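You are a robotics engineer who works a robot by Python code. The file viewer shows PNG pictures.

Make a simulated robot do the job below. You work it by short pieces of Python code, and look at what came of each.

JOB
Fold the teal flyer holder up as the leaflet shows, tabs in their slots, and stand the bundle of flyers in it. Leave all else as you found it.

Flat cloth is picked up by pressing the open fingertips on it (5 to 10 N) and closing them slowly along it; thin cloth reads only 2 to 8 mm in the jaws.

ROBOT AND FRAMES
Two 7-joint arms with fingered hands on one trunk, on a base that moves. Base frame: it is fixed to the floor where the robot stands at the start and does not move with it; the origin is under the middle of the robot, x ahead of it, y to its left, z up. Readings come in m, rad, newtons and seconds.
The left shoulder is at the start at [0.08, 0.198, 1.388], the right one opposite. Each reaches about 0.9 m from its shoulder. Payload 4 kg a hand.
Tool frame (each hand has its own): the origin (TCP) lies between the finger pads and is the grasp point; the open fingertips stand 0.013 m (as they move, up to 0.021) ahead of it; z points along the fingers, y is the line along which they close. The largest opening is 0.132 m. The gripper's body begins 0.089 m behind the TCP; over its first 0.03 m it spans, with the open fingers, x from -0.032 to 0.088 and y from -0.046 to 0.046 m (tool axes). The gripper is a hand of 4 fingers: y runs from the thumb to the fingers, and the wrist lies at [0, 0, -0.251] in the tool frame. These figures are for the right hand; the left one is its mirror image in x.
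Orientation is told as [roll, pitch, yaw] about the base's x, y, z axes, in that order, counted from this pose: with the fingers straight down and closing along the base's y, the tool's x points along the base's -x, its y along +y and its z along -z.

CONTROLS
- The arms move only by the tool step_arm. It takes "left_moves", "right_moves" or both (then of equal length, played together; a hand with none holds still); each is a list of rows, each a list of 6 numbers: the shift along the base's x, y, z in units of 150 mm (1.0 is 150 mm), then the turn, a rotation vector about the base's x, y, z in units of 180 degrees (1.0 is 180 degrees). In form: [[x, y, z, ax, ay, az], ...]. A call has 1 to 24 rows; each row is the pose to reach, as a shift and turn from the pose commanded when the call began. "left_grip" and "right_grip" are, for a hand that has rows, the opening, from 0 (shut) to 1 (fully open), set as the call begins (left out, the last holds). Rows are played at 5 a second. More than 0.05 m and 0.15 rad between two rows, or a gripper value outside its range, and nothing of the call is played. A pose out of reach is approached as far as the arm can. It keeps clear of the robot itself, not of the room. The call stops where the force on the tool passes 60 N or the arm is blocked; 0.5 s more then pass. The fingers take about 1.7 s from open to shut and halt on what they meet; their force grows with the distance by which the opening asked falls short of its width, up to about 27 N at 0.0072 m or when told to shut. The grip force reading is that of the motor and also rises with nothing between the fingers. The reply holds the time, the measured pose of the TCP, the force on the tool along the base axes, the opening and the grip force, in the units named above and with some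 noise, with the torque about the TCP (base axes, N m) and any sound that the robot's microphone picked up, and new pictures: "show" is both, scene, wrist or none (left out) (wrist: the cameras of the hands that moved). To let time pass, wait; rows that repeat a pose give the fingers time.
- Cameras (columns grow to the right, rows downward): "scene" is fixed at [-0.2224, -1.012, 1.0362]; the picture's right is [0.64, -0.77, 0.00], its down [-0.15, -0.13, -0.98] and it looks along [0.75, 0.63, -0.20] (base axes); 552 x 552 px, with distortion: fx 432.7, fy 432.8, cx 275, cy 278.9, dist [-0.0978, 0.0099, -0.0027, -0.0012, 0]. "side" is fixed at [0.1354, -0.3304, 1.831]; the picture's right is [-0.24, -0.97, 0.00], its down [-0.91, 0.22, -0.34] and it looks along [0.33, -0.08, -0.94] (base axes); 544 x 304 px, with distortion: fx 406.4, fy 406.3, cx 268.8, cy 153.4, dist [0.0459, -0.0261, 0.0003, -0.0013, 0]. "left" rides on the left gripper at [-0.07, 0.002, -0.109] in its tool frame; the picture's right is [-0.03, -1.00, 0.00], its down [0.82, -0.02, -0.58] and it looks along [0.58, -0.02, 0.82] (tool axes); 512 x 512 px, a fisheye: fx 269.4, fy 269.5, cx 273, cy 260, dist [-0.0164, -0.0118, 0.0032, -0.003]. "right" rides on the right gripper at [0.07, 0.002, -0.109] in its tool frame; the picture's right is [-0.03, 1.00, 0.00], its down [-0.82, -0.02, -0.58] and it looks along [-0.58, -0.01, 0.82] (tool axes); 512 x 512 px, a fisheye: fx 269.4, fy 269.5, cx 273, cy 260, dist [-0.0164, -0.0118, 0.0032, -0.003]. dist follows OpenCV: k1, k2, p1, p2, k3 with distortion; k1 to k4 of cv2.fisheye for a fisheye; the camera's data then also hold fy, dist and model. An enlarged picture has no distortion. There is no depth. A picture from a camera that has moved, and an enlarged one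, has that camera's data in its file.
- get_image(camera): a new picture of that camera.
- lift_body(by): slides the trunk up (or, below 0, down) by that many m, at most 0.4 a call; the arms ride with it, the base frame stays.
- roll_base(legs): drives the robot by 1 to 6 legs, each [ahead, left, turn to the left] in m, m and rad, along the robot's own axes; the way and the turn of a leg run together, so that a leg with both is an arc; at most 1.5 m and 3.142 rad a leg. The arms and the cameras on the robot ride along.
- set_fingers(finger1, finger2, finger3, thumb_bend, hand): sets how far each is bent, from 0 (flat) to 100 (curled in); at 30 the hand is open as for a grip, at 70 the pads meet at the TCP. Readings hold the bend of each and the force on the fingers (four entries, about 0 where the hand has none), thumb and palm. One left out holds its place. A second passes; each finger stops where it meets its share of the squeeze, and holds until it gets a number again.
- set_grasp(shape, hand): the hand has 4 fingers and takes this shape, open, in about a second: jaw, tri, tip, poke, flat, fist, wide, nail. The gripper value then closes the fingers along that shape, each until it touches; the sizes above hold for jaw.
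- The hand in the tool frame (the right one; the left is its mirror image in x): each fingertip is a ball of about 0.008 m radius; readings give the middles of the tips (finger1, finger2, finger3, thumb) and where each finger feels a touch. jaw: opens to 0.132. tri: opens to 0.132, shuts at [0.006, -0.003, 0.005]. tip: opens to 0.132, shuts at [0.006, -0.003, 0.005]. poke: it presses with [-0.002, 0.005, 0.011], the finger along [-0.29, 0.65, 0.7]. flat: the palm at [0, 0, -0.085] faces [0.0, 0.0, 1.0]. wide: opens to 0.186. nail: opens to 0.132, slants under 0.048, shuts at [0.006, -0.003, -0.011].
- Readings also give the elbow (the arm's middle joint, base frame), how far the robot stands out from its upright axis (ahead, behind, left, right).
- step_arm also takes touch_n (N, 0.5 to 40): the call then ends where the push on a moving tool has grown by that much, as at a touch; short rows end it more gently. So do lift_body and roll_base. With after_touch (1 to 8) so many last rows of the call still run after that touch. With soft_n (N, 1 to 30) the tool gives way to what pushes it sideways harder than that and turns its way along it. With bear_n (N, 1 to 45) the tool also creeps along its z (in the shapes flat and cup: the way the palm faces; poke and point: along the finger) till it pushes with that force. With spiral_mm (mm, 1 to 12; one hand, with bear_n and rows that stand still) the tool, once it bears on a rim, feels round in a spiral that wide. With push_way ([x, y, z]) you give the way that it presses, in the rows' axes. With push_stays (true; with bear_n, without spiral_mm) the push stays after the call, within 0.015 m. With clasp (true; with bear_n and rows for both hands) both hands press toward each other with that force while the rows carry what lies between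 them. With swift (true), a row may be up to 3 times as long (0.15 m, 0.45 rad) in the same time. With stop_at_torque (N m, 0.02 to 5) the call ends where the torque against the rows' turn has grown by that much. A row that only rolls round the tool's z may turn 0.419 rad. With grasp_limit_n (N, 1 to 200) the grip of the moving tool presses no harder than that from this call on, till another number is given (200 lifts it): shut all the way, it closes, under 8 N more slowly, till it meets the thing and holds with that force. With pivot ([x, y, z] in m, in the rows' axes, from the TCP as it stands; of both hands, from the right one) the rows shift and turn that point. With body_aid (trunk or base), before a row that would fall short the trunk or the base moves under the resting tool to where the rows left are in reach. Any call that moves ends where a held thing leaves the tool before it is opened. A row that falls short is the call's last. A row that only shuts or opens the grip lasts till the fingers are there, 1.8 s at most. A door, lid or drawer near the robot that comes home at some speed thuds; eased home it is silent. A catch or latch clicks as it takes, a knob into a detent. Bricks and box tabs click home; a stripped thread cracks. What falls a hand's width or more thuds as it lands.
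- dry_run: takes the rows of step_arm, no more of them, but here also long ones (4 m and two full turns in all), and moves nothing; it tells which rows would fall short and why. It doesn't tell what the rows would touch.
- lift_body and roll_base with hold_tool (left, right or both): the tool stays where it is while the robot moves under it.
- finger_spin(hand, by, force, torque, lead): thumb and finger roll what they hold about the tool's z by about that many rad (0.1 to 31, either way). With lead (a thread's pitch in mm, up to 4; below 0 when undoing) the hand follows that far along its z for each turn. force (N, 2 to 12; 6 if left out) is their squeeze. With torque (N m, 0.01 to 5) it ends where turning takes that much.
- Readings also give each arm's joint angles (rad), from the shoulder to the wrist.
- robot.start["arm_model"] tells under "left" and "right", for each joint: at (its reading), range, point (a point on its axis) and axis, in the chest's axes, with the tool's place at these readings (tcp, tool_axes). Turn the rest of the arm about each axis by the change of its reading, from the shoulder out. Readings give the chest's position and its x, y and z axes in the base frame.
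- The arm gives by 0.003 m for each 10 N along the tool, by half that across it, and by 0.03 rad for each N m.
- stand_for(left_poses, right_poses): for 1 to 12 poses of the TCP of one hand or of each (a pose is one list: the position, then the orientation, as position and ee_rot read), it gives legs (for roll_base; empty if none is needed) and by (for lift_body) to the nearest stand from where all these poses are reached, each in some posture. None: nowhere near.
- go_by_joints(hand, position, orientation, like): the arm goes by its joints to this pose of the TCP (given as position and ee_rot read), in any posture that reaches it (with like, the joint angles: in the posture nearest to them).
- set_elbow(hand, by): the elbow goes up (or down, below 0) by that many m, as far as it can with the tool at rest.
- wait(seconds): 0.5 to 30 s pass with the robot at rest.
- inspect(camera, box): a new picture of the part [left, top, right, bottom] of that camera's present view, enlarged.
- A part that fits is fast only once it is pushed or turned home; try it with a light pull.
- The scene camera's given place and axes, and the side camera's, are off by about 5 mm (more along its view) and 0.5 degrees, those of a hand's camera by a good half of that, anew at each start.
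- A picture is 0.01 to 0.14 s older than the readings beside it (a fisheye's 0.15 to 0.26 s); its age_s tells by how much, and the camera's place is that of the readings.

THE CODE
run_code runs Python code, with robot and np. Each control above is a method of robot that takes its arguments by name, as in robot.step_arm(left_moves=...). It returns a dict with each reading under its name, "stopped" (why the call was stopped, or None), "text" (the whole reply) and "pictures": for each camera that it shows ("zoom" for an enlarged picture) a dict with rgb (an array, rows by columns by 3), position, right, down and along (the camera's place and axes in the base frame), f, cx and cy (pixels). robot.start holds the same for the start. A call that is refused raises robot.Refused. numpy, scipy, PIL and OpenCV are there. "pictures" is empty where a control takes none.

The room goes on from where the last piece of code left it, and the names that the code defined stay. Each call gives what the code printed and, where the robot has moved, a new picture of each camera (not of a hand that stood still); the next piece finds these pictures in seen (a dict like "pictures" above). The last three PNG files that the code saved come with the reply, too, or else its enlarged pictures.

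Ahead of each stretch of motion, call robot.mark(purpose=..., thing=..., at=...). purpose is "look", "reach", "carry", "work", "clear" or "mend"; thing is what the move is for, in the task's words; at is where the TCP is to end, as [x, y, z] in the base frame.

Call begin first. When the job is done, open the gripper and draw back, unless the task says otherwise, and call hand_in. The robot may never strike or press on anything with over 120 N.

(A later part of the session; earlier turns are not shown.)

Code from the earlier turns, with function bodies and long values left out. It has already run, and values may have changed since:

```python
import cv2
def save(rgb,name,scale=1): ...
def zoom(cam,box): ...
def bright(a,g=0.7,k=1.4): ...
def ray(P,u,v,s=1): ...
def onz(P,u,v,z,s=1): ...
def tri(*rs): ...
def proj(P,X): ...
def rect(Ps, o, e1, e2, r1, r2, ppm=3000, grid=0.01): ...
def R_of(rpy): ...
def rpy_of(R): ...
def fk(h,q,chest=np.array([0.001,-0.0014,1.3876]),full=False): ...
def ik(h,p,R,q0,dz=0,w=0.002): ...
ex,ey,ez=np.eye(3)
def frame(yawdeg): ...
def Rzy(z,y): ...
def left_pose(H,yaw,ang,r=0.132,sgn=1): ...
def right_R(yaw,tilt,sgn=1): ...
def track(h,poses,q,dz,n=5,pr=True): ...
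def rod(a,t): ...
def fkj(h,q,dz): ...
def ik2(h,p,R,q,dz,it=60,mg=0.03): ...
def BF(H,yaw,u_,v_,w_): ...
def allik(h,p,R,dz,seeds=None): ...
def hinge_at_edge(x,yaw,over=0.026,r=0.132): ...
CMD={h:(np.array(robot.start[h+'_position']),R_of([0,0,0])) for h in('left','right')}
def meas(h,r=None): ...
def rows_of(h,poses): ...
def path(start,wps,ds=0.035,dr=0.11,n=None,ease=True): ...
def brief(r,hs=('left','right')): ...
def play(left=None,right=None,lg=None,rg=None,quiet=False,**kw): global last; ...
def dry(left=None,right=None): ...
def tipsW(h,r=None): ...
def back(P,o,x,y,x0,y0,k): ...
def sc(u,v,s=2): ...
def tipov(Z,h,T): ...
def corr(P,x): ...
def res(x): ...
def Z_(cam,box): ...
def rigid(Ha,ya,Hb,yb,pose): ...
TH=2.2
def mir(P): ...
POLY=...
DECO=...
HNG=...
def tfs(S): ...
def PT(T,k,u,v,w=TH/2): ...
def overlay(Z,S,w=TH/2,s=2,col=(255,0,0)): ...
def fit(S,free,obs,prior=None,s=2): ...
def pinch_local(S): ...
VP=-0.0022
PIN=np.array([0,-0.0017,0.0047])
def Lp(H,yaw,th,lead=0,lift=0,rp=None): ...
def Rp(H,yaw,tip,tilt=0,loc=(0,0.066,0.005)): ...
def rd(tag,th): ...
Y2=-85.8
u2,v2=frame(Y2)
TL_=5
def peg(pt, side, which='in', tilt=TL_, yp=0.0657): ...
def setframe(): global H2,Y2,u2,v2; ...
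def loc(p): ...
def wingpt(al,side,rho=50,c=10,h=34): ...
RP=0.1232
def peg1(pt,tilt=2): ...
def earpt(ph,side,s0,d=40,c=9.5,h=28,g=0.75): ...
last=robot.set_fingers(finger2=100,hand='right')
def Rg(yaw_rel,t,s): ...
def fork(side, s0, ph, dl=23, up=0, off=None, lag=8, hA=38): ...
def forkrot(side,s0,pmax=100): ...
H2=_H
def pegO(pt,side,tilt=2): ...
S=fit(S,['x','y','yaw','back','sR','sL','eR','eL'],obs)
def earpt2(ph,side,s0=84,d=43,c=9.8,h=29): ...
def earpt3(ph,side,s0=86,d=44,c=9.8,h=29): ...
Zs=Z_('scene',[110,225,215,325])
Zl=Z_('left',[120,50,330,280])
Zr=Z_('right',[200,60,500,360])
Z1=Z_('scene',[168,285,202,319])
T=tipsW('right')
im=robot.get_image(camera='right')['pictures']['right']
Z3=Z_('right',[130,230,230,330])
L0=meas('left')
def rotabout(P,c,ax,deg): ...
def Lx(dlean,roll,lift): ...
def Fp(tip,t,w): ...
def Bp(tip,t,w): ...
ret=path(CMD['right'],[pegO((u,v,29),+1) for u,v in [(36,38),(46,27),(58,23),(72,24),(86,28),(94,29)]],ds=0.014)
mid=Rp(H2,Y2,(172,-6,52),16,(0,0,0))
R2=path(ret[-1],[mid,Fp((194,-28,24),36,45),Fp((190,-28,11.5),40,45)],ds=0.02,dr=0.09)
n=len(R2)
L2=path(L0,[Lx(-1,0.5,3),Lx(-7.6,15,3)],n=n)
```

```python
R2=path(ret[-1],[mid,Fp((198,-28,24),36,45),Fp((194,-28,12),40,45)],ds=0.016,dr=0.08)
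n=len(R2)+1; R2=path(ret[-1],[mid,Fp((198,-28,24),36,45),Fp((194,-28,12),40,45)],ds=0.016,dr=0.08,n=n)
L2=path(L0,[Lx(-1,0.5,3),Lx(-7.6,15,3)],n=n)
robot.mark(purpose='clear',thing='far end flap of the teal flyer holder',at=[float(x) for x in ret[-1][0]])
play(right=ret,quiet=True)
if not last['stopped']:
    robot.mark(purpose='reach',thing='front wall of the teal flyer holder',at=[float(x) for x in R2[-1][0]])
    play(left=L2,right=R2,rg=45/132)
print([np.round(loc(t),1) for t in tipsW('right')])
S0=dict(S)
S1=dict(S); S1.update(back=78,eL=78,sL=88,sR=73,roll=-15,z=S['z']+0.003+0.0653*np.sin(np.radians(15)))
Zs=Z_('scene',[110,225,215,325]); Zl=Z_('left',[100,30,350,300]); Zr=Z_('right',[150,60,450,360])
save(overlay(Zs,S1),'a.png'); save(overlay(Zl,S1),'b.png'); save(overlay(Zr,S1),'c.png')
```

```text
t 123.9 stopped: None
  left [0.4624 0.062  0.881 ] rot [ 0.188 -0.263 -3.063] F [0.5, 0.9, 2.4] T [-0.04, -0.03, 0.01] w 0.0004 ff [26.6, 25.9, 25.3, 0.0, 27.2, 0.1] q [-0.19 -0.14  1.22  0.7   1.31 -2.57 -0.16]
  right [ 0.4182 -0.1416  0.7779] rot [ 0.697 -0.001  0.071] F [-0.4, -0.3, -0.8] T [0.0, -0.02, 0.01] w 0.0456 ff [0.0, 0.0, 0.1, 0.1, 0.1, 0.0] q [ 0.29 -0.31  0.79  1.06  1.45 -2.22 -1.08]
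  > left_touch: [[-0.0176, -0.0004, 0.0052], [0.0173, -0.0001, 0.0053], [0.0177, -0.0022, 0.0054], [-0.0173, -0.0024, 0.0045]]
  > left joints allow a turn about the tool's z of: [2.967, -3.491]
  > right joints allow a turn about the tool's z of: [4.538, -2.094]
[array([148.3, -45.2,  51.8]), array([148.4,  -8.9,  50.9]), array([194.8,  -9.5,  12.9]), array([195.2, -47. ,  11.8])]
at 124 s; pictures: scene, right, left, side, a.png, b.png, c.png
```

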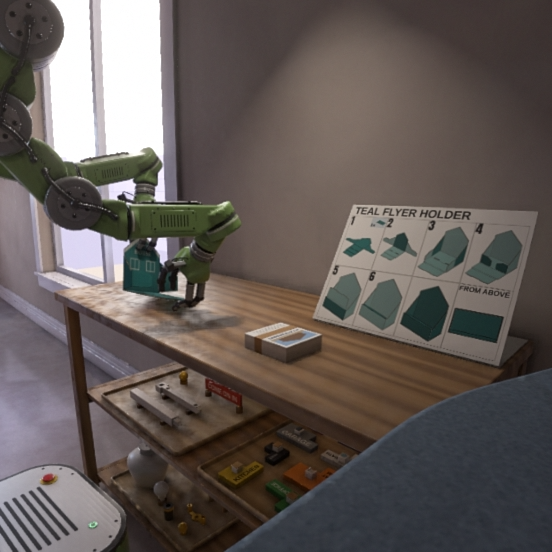

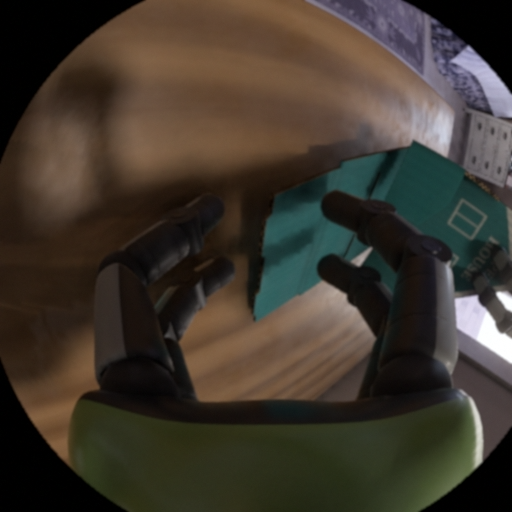

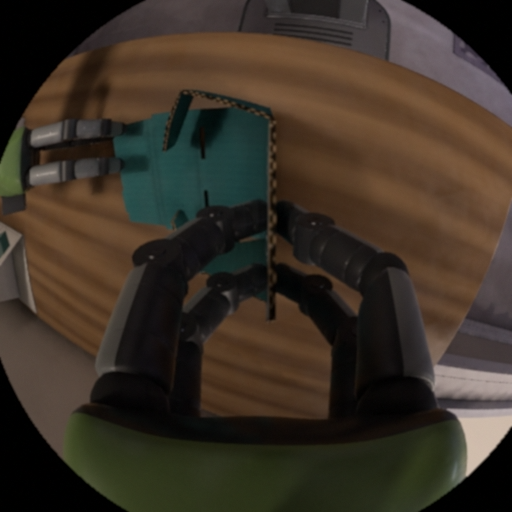

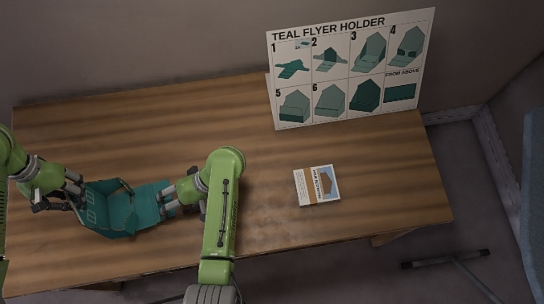

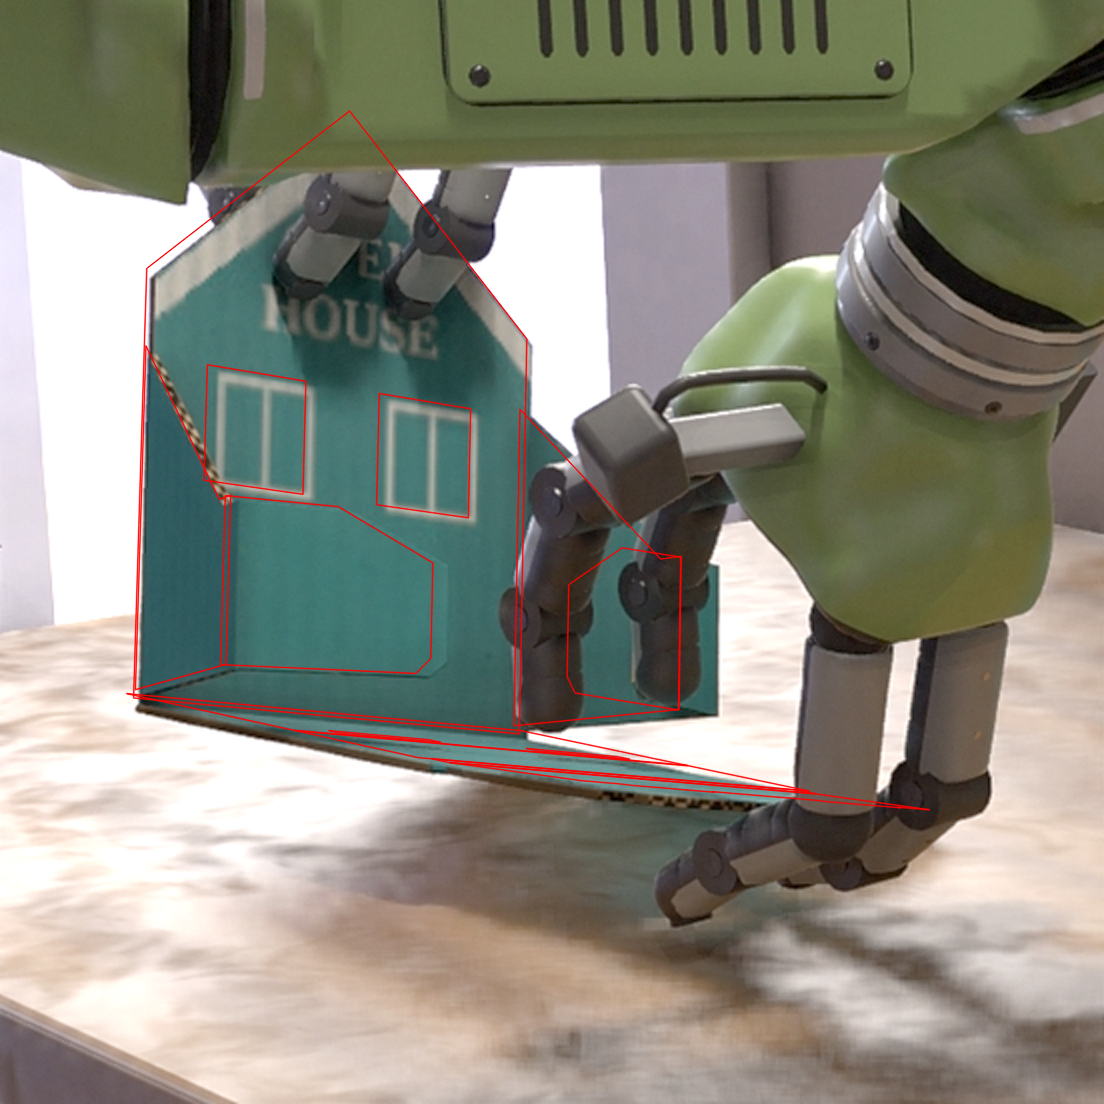

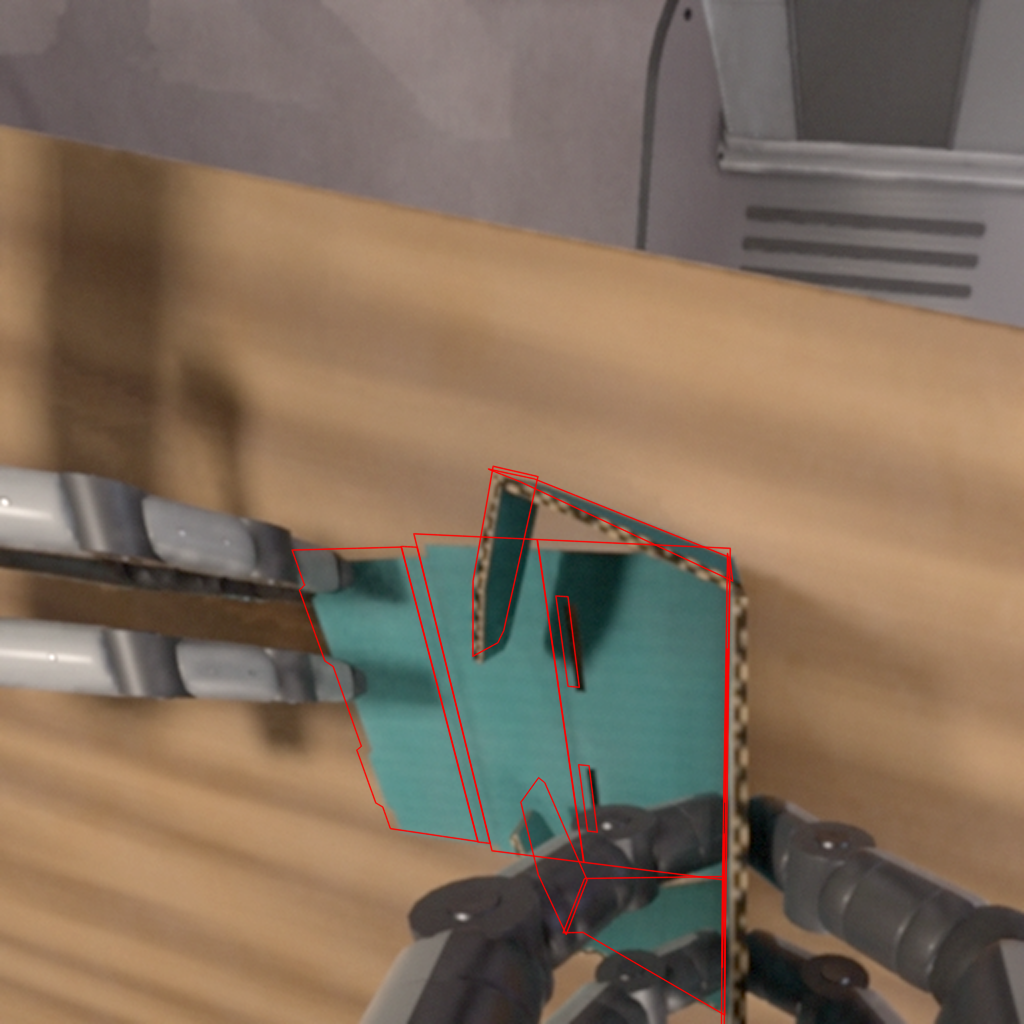

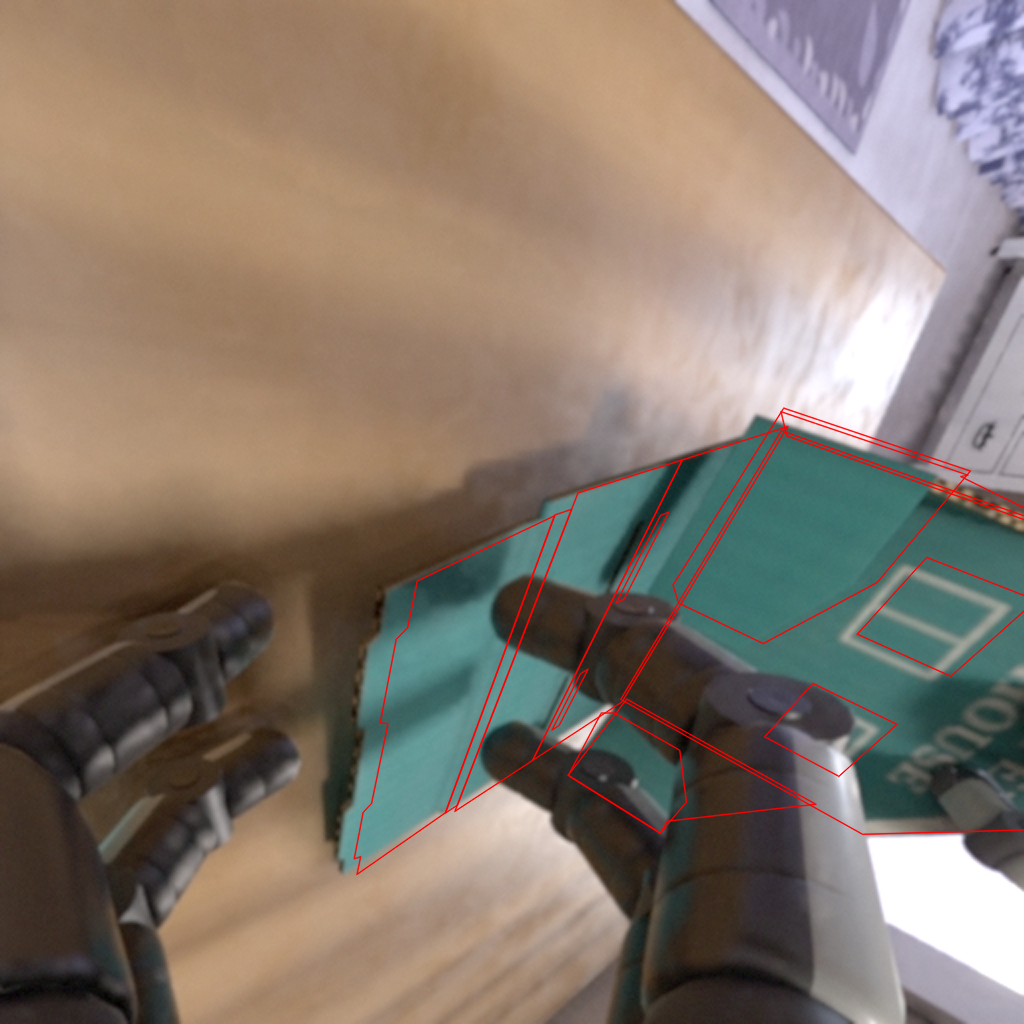

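```python
Zd=Z_('side',[70,160,190,250]); save(overlay(Zd,S1),'a.png'); save(cv2.resize(bright(Zd['rgb']),None,fx=2,fy=2,interpolation=cv2.INTER_CUBIC),'b.png')
print(Zd['rgb'].shape)
```

```text
(307, 544, 3)
at 124 s; pictures: a.png, b.png
```

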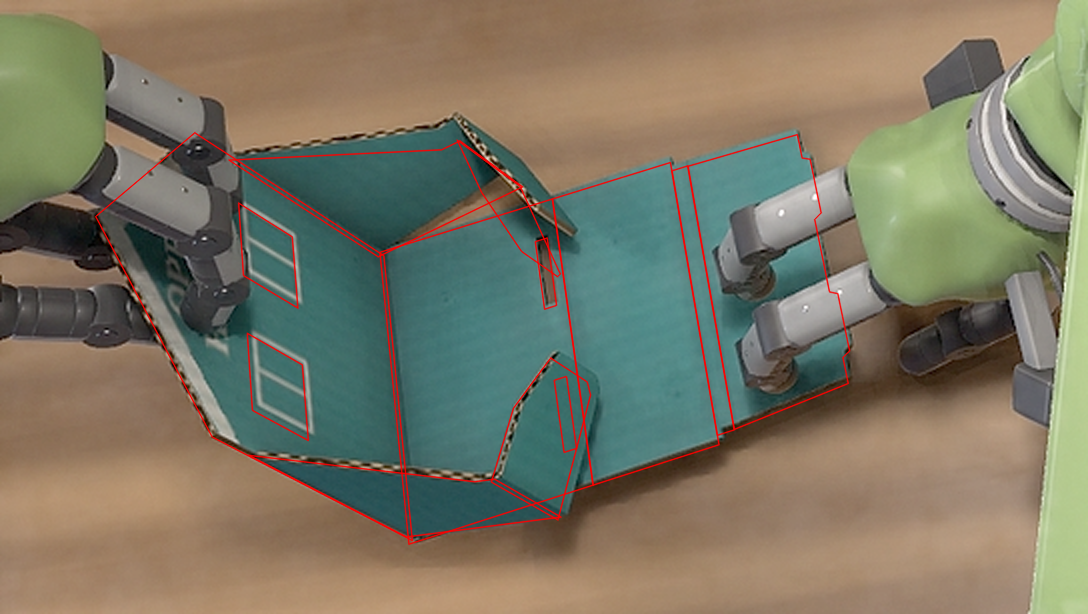

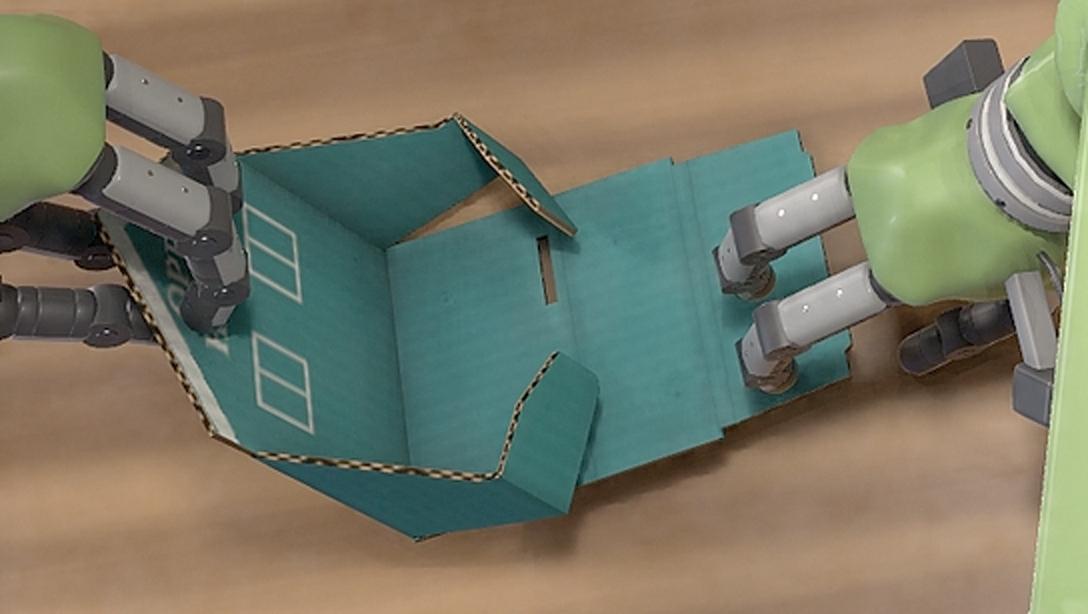

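```python
obs=[(Zd,'sL',(-45,129,-1.1),(457,114)),(Zd,'eL',(-31,181.2,0),(572,234)),(Zd,'sR',(-45,-129,-1.1),(500,479)),(Zd,'eR',(-31,-181.2,0),(556,353)),
(Zd,'sR',(-2.3,-129,-1.1),(569,513)),(Zd,'base',(0,-65.3,0),(416,541)),(Zd,'back',(-114,-63.8,0),(213,434)),
(Zd,'front',(118.4,65.3),(671,157)),(Zd,'front',(118.4,-65.3),(724,437)),(Zd,'inner',(170.6,58.4),(797,129)),(Zd,'inner',(170.6,-58.4),(850,376)),
(Zd,'base',(61,48),(537,238)),(Zd,'base',(65.8,16.2),(557,302)),
(Zs,'sL',(-45,129,-1.1),(719,566)),(Zs,'sL',(-2.3,129,-1.1),(718,716)),(Zs,'base',(0,-65.3,0),(138,708)),(Zs,'back',(-114,-63.8,0),(153,277)),(Zs,'back',(-114,63.8),(531,346)),
(Zs,'eR',(-31,-181.2,-1.1),(447,565)),(Zs,'eR',(-6.3,-181.2,-1.1),(446,664)),(Zs,'front',(118.4,-65.3,0),(437,767)),(Zs,'inner',(170.6,-58.4,0),(603,797)),
(Zl,'sR',(-45,-129,-1.1),(497,478)),(Zl,'eR',(-31,-181.2,0),(478,659)),(Zl,'front',(118.4,-65.3),(426,545))]
S1=fit(S1,['x','y','z','yaw','pitch','roll','back','sL','eL','sR','eR','front','inner'],obs,prior={'front':(0,2),'inner':(3,2)})
T=tfs(S1)
for v in (-46,-10,18,58): print(v,np.round(loc(PT(T,'inner',173.6 if 17<abs(v)<47 else 170.6,v,-1.1)),1))
print('ear tips',np.round(loc(PT(T,'eL',-2.3,180,-1.1)),1),np.round(loc(PT(T,'eR',-2.3,-180,-1.1)),1),'H',np.round(loc(PT(T,'base',0,0,0)),1))
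```

```text
{'x': 0.4355, 'y': 0.0338, 'z': 0.7592, 'yaw': -85.8, 'pitch': 0.4, 'roll': -14.2, 'back': 78.0, 'sL': 84.6, 'eL': 67.9, 'sR': 73.3, 'eR': 83.7, 'front': 1.0, 'inner': 3.0} res mm [ 2.   3.3 -7.4 -7.4  0.1  0.   0.3 -0.4 -1.3  1.  -0.4 -1.2  1.7 -0.1  0.7 -0.7 -0.6  0.5  0.8 -0.8  0.3  0.3  0.6 -1.3  1.3 -1.3 -3.3 -0.3 -3.4  0.4  0.2
  0.4  0.2  0.8  1.6 -0.8 -0.2  2.6 -0.3  1.7 -1.7  1.9 -2.1 -0.4 -1.2 -0.9 -1.1  1.7 -2.9 -0.2  0.5 -0. ]
-46 [174.8 -41.3  30.3]
-10 [171.8  -6.4  21.3]
18 [174.9  20.8  14.6]
58 [171.9  59.5   4.5]
ear tips [88.4 32.3 30.6] [ 82.4 -27.3  44.4] H [ 1.3  3.  17.1]
at 124 s; pictures: none, as the robot has not moved
```

```python
obs[1]=(Zd,'eL',(-6.3,181.2,0),(574,234)); obs.append((Zd,'eL',(-31,181.2,0),(536,208)))
S1=fit(S1,['x','y','z','yaw','pitch','roll','back','sL','eL','sR','eR','front','inner'],obs,prior={'front':(0,2),'inner':(3,2)})
T=tfs(S1)
print('ear tips',np.round(loc(PT(T,'eL',-2.3,180,-1.1)),1),np.round(loc(PT(T,'eR',-2.3,-180,-1.1)),1),'H',np.round(loc(PT(T,'base',0,0,0)),1))
save(overlay(Zd,S1),'a.png'); save(overlay(Zs,S1),'b.png')
```

```text
{'x': 0.4348, 'y': 0.0343, 'z': 0.7592, 'yaw': -85.3, 'pitch': 0.7, 'roll': -14.7, 'back': 77.1, 'sL': 79.4, 'eL': 77.1, 'sR': 72.9, 'eR': 83.4, 'front': 0.8, 'inner': 3.0} res mm [-1.3 -0.7 -0.3  0.1 -0.8 -0.2 -0.4 -0.6 -1.8  0.8 -0.4 -0.8  0.4  0.1 -0.1 -0.2 -0.6  0.  -0.  -0.6  0.2 -0.4 -0.1 -0.6  0.8 -0.9 -0.6  0.3 -0.5  0.8 -0.2
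 -0.  -0.4  0.6 -0.  -0.  -0.3  1.5 -0.4  0.6 -1.3  2.1 -1.4  0.2 -1.3 -1.  -1.5  1.8 -2.7  0.5  0.6  0.3  0.4 -0. ]
ear tips [83.5 36.8 29.1] [ 82.5 -27.3  45.6] H [ 0.7  2.4 17.1]
at 124 s; pictures: a.png, b.png
```

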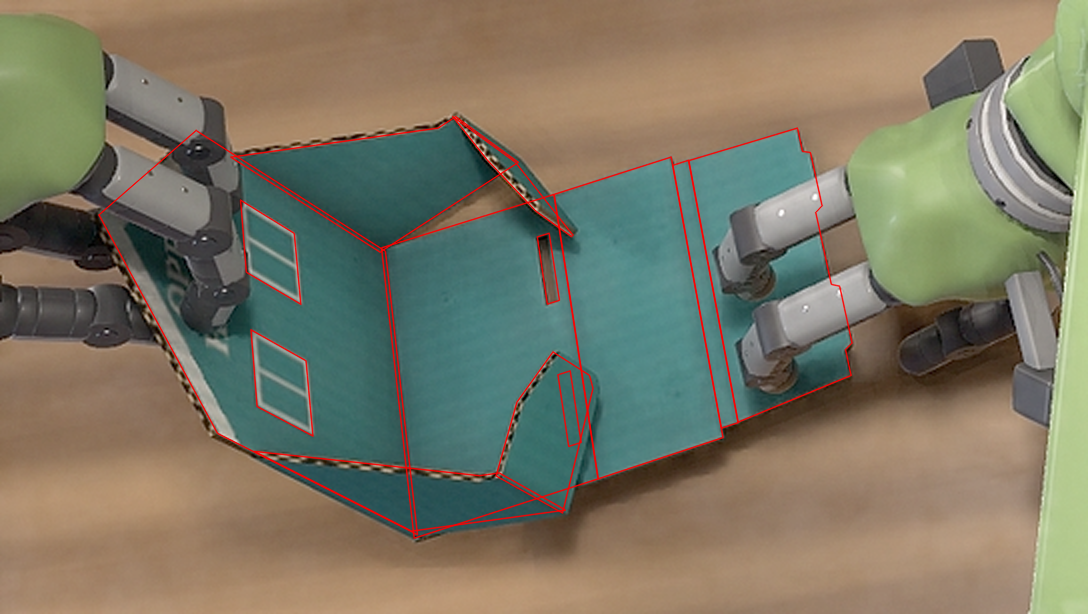

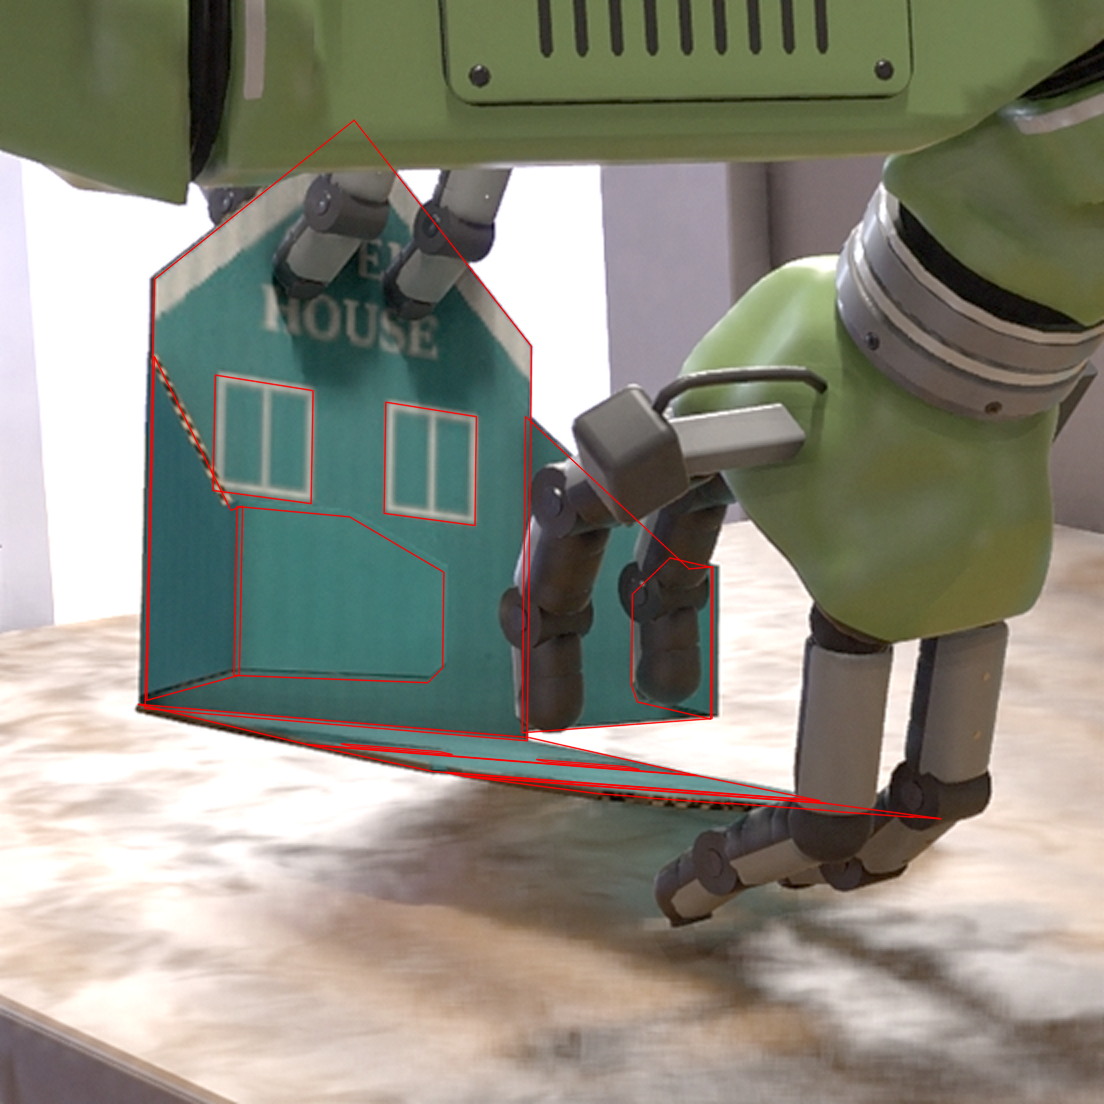

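```python
def e_(a): a=np.radians(a); return np.array([np.cos(a),np.sin(a)])
def curl(f,rho=36):
    T_=1.87*f+3; p=np.array([70.5,0])+48.4*e_(f)+6.6*e_(1.47*f)+rho*e_(T_)+9.1*e_(T_-90); return p
wp=[Fp((172,-28,12),40,45),Fp((163,-28,15),40,45)]+[Fp((curl(f)[0],-28,curl(f)[1]),40+10*f/62,45) for f in (16,28,40,52,62)]
R3=path(CMD['right'],wp,ds=0.011,dr=0.08); n=len(R3); print(n)
hs=np.array([loc(p+R@np.array([0,-0.0305,0.005]))[[0,2]] for p,R in R3]); print(np.round(hs).tolist())
L3=[]
for u_,h_ in hs:
    s=np.clip((h_-13)/45,0,1); s=s*s*(3-2*s); L3.append(Lx(-7.6,15*(1-s),3-2.3*np.clip((h_-50)/20,0,1)))
dry(L3,R3)
robot.mark(purpose='work',thing='front wall of the teal flyer holder',at=[float(x) for x in R3[-1][0]])
play(left=L3,right=R3)
print([np.round(loc(t),1) for t in tipsW('right')])
S2=dict(S1); S2.update(x=S['x'],y=S['y'],z=S['z'],pitch=0,roll=0,front=62,strip=29,inner=28)
Zs=Z_('scene',[110,225,215,325]); Zl=Z_('left',[120,50,330,280]); Zd=Z_('side',[70,160,190,250])
save(overlay(Zs,S2),'a.png'); save(overlay(Zl,S2),'b.png'); save(overlay(Zd,S2),'c.png')
```

```text
16
[[188.0, 12.0], [181.0, 12.0], [172.0, 12.0], [163.0, 15.0], [160.0, 23.0], [156.0, 32.0], [152.0, 42.0], [146.0, 51.0], [139.0, 60.0], [131.0, 67.0], [123.0, 73.0], [114.0, 78.0], [105.0, 81.0], [97.0, 83.0], [90.0, 85.0], [84.0, 85.0]]
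every row is in reach
left fingertips at the last pose, as now bent (base frame): [[0.41, 0.052, 0.862], [0.446, 0.056, 0.862], [0.445, 0.068, 0.859], [0.409, 0.065, 0.86]]
right fingertips at the last pose, as now bent (base frame): [[0.39, -0.014, 0.874], [0.426, -0.011, 0.874], [0.429, -0.049, 0.828], [0.392, -0.053, 0.828]]
t 127.5 stopped: None
  left [0.4275 0.0607 0.8646] rot [ 0.186 -0.001 -3.069] F [0.1, 2.3, 0.0] T [0.04, 0.01, -0.06] w 0.0004 ff [25.5, 26.0, 26.7, 0.0, 26.9, 0.0] q [-0.26 -0.5   1.18  1.21  1.02 -2.3  -0.35]
  right [ 0.4105 -0.036   0.8556] rot [ 0.865 -0.002  0.074] F [0.1, -2.6, -1.0] T [-0.08, -0.01, -0.06] w 0.0326 ff [0.0, 0.0, 1.6, 0.0, 0.7, 0.0] q [ 0.09 -0.46  0.94  1.18  1.64 -2.18 -0.83]
  > left_touch: [[-0.0178, -0.001, 0.0059], [0.0176, -0.0006, 0.0044], [0.0176, -0.0036, 0.0036], [-0.0185, -0.0036, 0.0043]]
  > right_touch: [-, -, [-0.021, -0.0258, 0.015], [0.0193, -0.0208, 0.0108]]
  > left joints allow a turn about the tool's z of: [2.967, -3.491]
  > right joints allow a turn about the tool's z of: [4.189, -2.269]
[array([ 51.1, -45.8, 127.7]), array([ 50.6, -10. , 127.6]), array([82.1, -9.1, 89.4]), array([ 81.5, -46.4,  90.8])]
at 127 s; pictures: scene, right, left, side, a.png, b.png, c.png
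```

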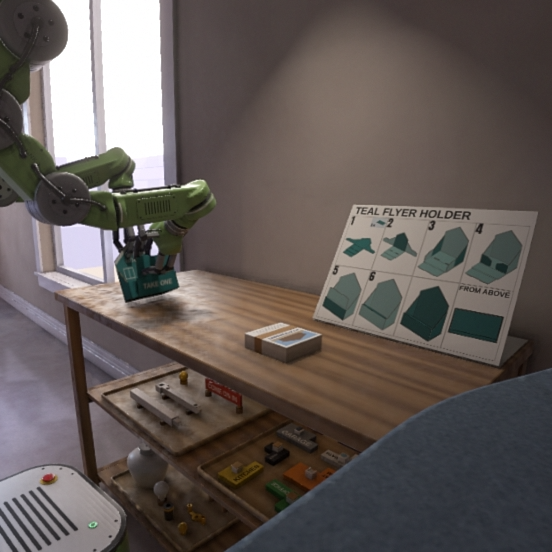

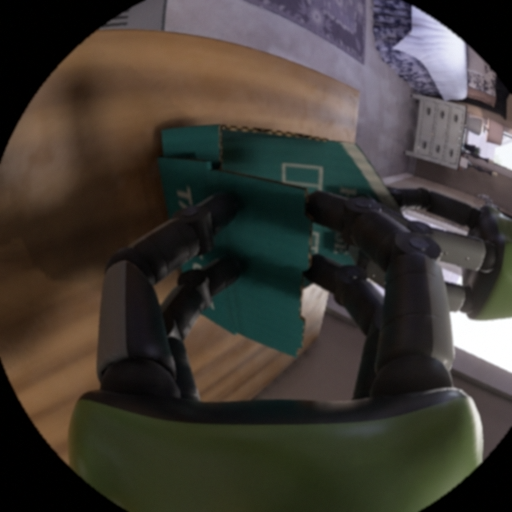

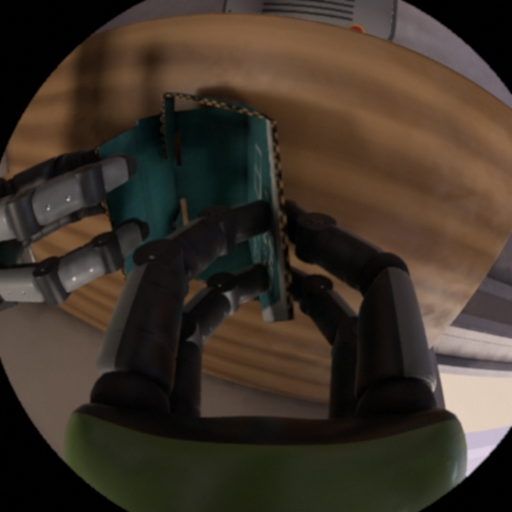

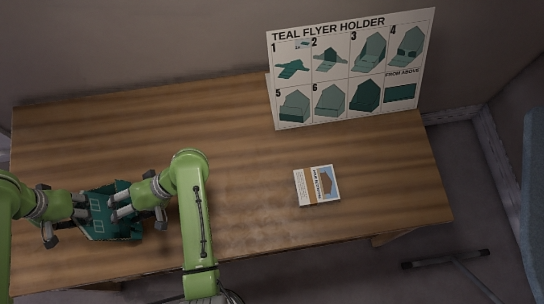

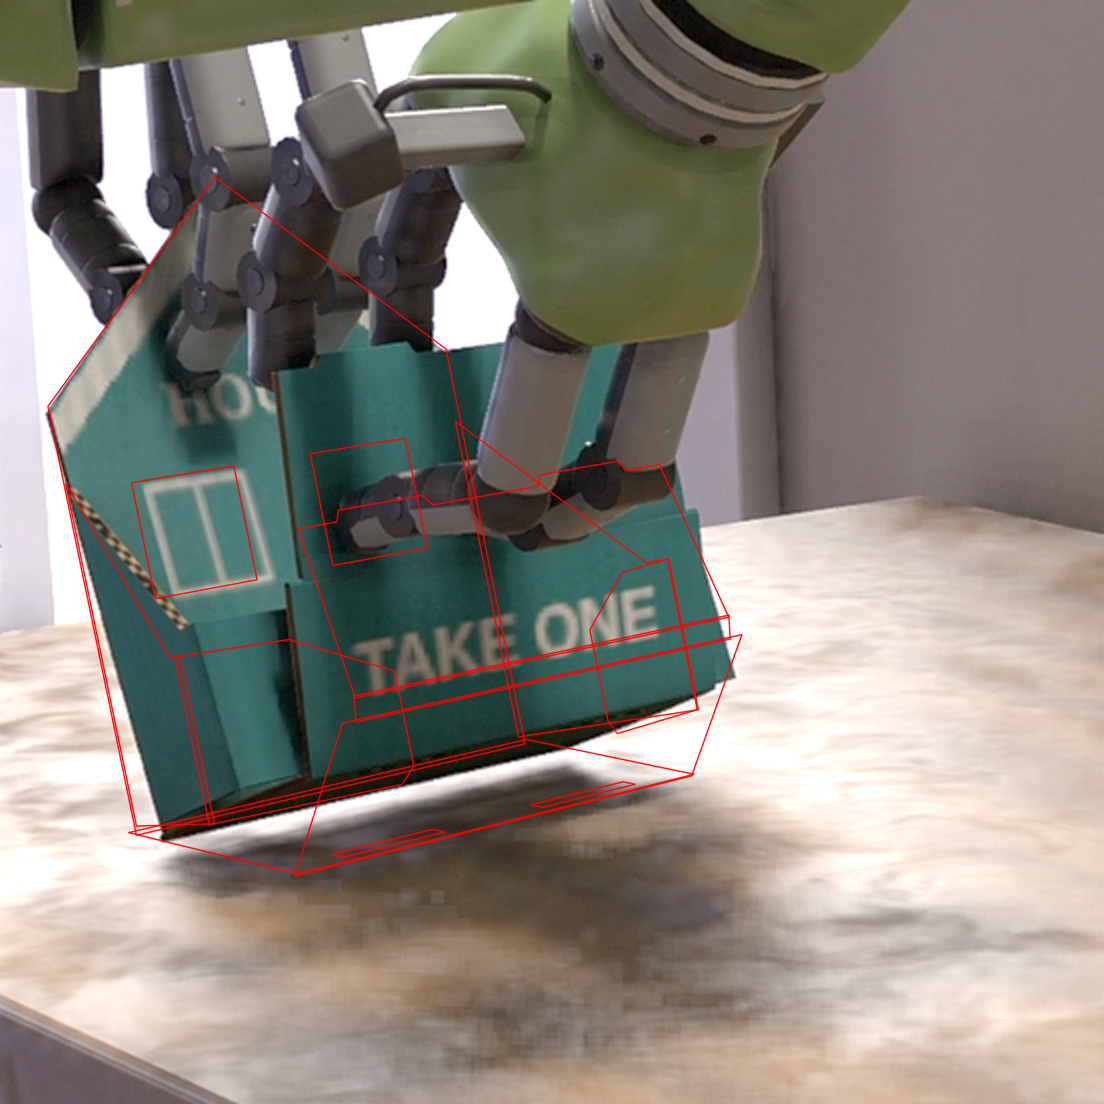

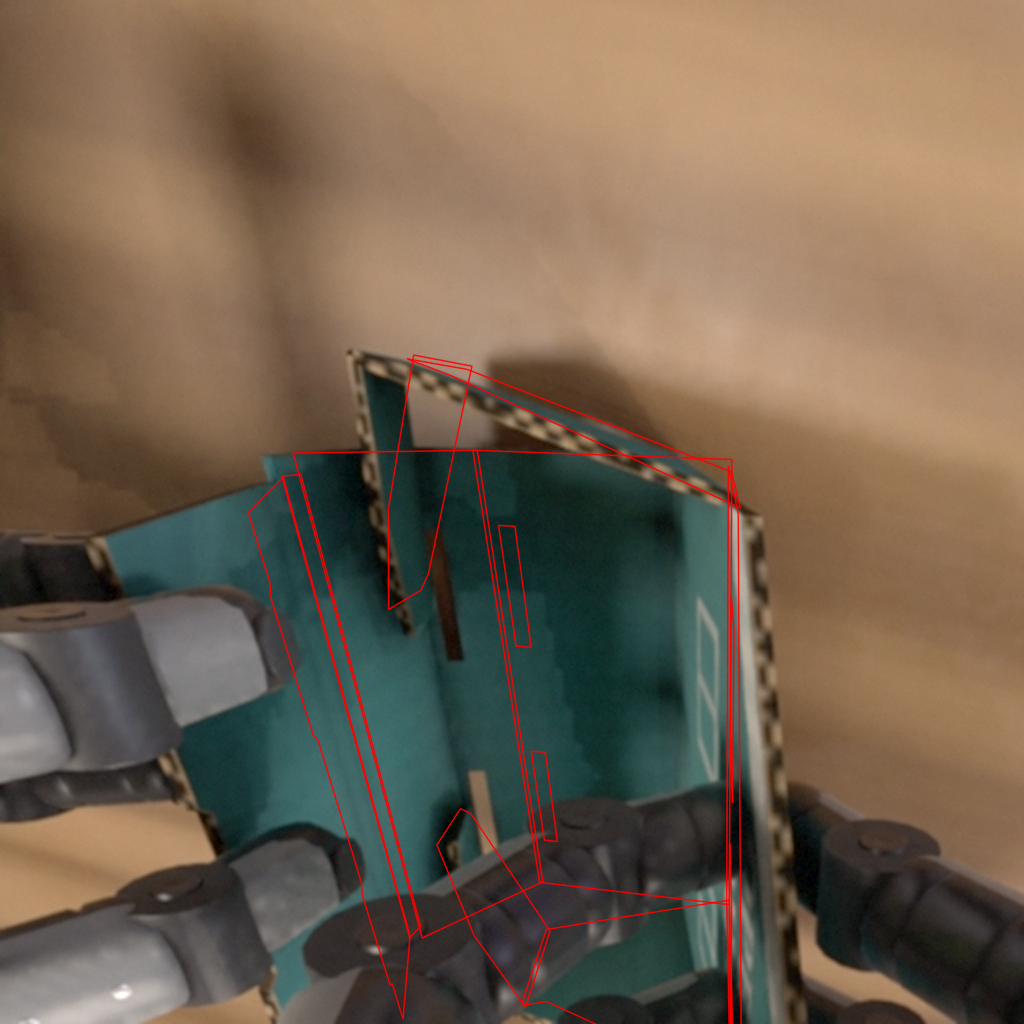

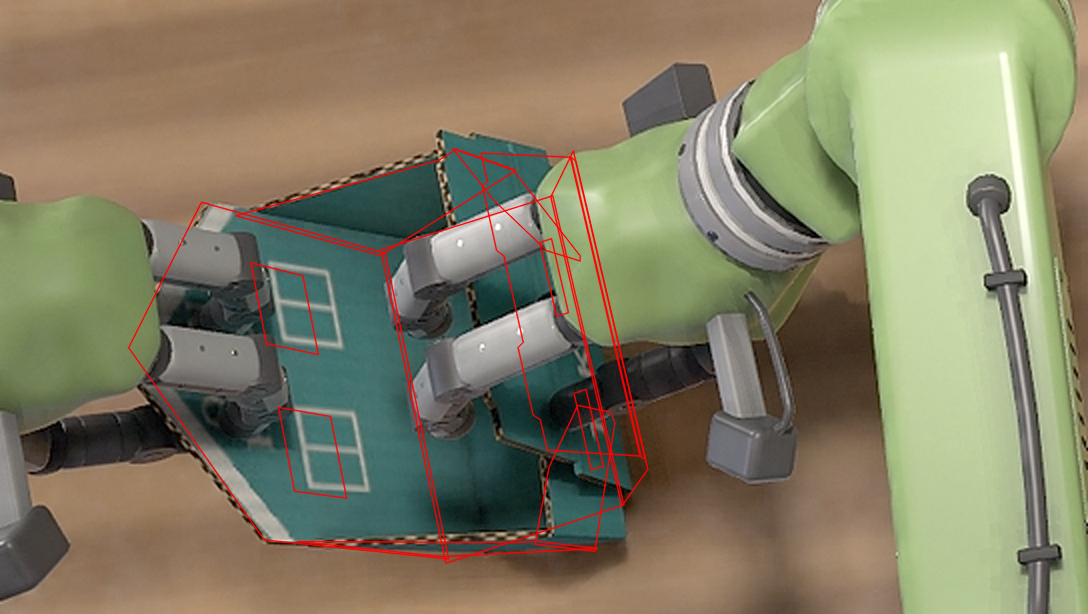

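```python
print(last['text'])
S2.update(pitch=-20,back=92,front=80,strip=3,inner=5,x=S['x']+0.001,y=S['y']-0.009)
obs=[(Zs,'base',(0,-65.3,0),(162,837)),(Zs,'back',(-114,-63.8,0),(49,414)),(Zs,'front',(118.4,-65.3,0),(287,585)),(Zs,'front',(70,-65.3,0),(307,780)),(Zs,'front',(70,65.3,-1.1),(714,689)),(Zs,'front',(118.4,65.3,-1.1),(697,509)),
(Zs,'inner',(170.6,-58.4,0),(275,372)),(Zs,'sR',(-45,-129,-1.1),(190,624)),(Zs,'sR',(-2.3,-129,-1.1),(238,793)),(Zs,'sL',(-2.3,129,-1.1),(735,677)),
(Zd,'back',(-114,-63.8,0),(267,540)),(Zd,'sR',(-45,-129,-1.1),(552,536)),(Zd,'sR',(-2.3,-129,-1.1),(624,537)),(Zd,'inner',(170.6,58.4,0),(440,131)),(Zd,'inner',(170.6,-58.4,0),(497,438)),
(Zl,'sR',(-45,-129,-1.1),(351,351)),(Zl,'eR',(-31,-181.2,0),(408,632)),(Zl,'front',(118.4,-65.3),(265,457)),(Zl,'inner',(170.6,-58.4),(105,540)),(Zl,'base',(61,-16.2),(464,659)),(Zl,'base',(61,16.2),(485,771)),(Zl,'back',(-114,-63.8,0),(755,516))]
S2=fit(S2,['x','y','z','yaw','pitch','roll','back','sL','sR','eR','front','strip','inner'],obs,prior={'strip':(4,3),'inner':(6,3),'roll':(0,1)})
S2['eL']=180-S2['sL']
save(overlay(Zs,S2),'a.png'); save(overlay(Zl,S2),'b.png'); save(overlay(Zd,S2),'c.png')
T=tfs(S2)
for k,a,b in [('base',0,0),('base',70,0),('front',118.4,0),('inner',173.6,0),('eR',-2.3,-180),('eR',-45,-129),('eR',-2.3,-129),('back',-123.5,0)]: print(k,a,b,np.round(loc(PT(T,k,a,b,0)),1))
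```

```text
time: 127.5
left_position: [0.4275, 0.0607, 0.8646]
left_ee_rot: [0.186, -0.001, -3.069]
left_contact_force: [0.1, 2.3, 0.0]
left_torque: [0.04, 0.01, -0.06]
left_gripper_width: 0.0004
left_finger_force: 26.9
left_shape: jaw
left_bend: [72.0, 72.0, 70.0, 69.0]
left_finger forces: [25.5, 26.0, 26.7, 0.0, 26.9, 0.0]
left_fingertips: [[-0.0179, 0.0039, 0.0043], [0.0182, 0.0035, 0.0044], [0.0181, -0.008, 0.004], [-0.0177, -0.0091, 0.0056]]
left_touch: [[-0.0178, -0.001, 0.0059], [0.0176, -0.0006, 0.0044], [0.0176, -0.0036, 0.0036], [-0.0185, -0.0036, 0.0043]]
left_joint angles: [-0.258, -0.499, 1.18, 1.206, 1.025, -2.3, -0.346]
left_elbow: [0.1325, 0.1826, 1.0527]
right_position: [0.4105, -0.036, 0.8556]
right_ee_rot: [0.865, -0.002, 0.074]
right_contact_force: [0.1, -2.6, -1.0]
right_torque: [-0.08, -0.01, -0.06]
right_gripper_width: 0.0326
right_finger_force: 0.7
right_shape: jaw
right_bend: [61.0, 61.0, 58.0, 60.0]
right_finger forces: [0.0, 0.0, 1.6, 0.0, 0.7, 0.0]
right_fingertips: [[0.0186, 0.0224, 0.0044], [-0.0172, 0.0226, 0.0049], [-0.0181, -0.0269, 0.0057], [0.0192, -0.0254, 0.0052]]
right_touch: [-, -, [-0.021, -0.0258, 0.015], [0.0193, -0.0208, 0.0108]]
right_joint angles: [0.086, -0.456, 0.939, 1.185, 1.637, -2.183, -0.834]
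right_elbow: [0.113, -0.2032, 1.022]
left joints allow a turn about the tool's z of: [2.967, -3.491]
right joints allow a turn about the tool's z of: [4.189, -2.269]
trunk travel left (down, up): [-0.72, 0.12]
robot x, y, heading: [-0.0034, 0.0014, 0.002]
stands out: [0.485, 0.275, 0.284, 0.283]
chest position: [0.0018, -0.0013, 1.3067]
chest axes: [[1.0, 0.0, -0.0014], [0.0, 1.0, 0.0002], [0.0014, -0.0002, 1.0]]
{'x': 0.4331, 'y': 0.0202, 'z': 0.7437, 'yaw': -85.8, 'pitch': -21.3, 'roll': -0.2, 'back': 91.3, 'sL': 77.3, 'sR': 74.7, 'eR': 101.1, 'front': 73.9, 'strip': 2.4, 'inner': 4.7} res mm [-0.7  0.2 -0.4  0.2  0.2  0.6  0.8 -0.3  0.4 -0.1  0.1  1.1 -0.5  1.2 -0.   1.2 -0.6  0.4  0.3  1.4 -0.8  0.1 -1.5 -0.5 -1.6  0.4 -2.  -0.5  0.1 -0.1 -0.
 -0.4 -0.1  1.3 -0.2 -0.1 -1.6 -0.6 -1.1  0.5 -1.4  0.6 -1.2 -0.3 -0.5 -0.4 -0.2]
base 0 0 [14.7 -0.4  1.6]
base 70 0 [79.9 -0.7 27.1]
front 118.4 0 [75.5 -0.5 75.3]
inner 173.6 0 [ 64.2  -0.3 129.3]
eR -2.3 -180 [ 76.4 -30.8  26.7]
eR -45 -129 [ 58.  -81.4  65.7]
eR -2.3 -129 [ 72.6 -81.6  25.6]
back -123.5 0 [-27.5   0.2 117.7]
at 127 s; pictures: a.png, b.png, c.png
```

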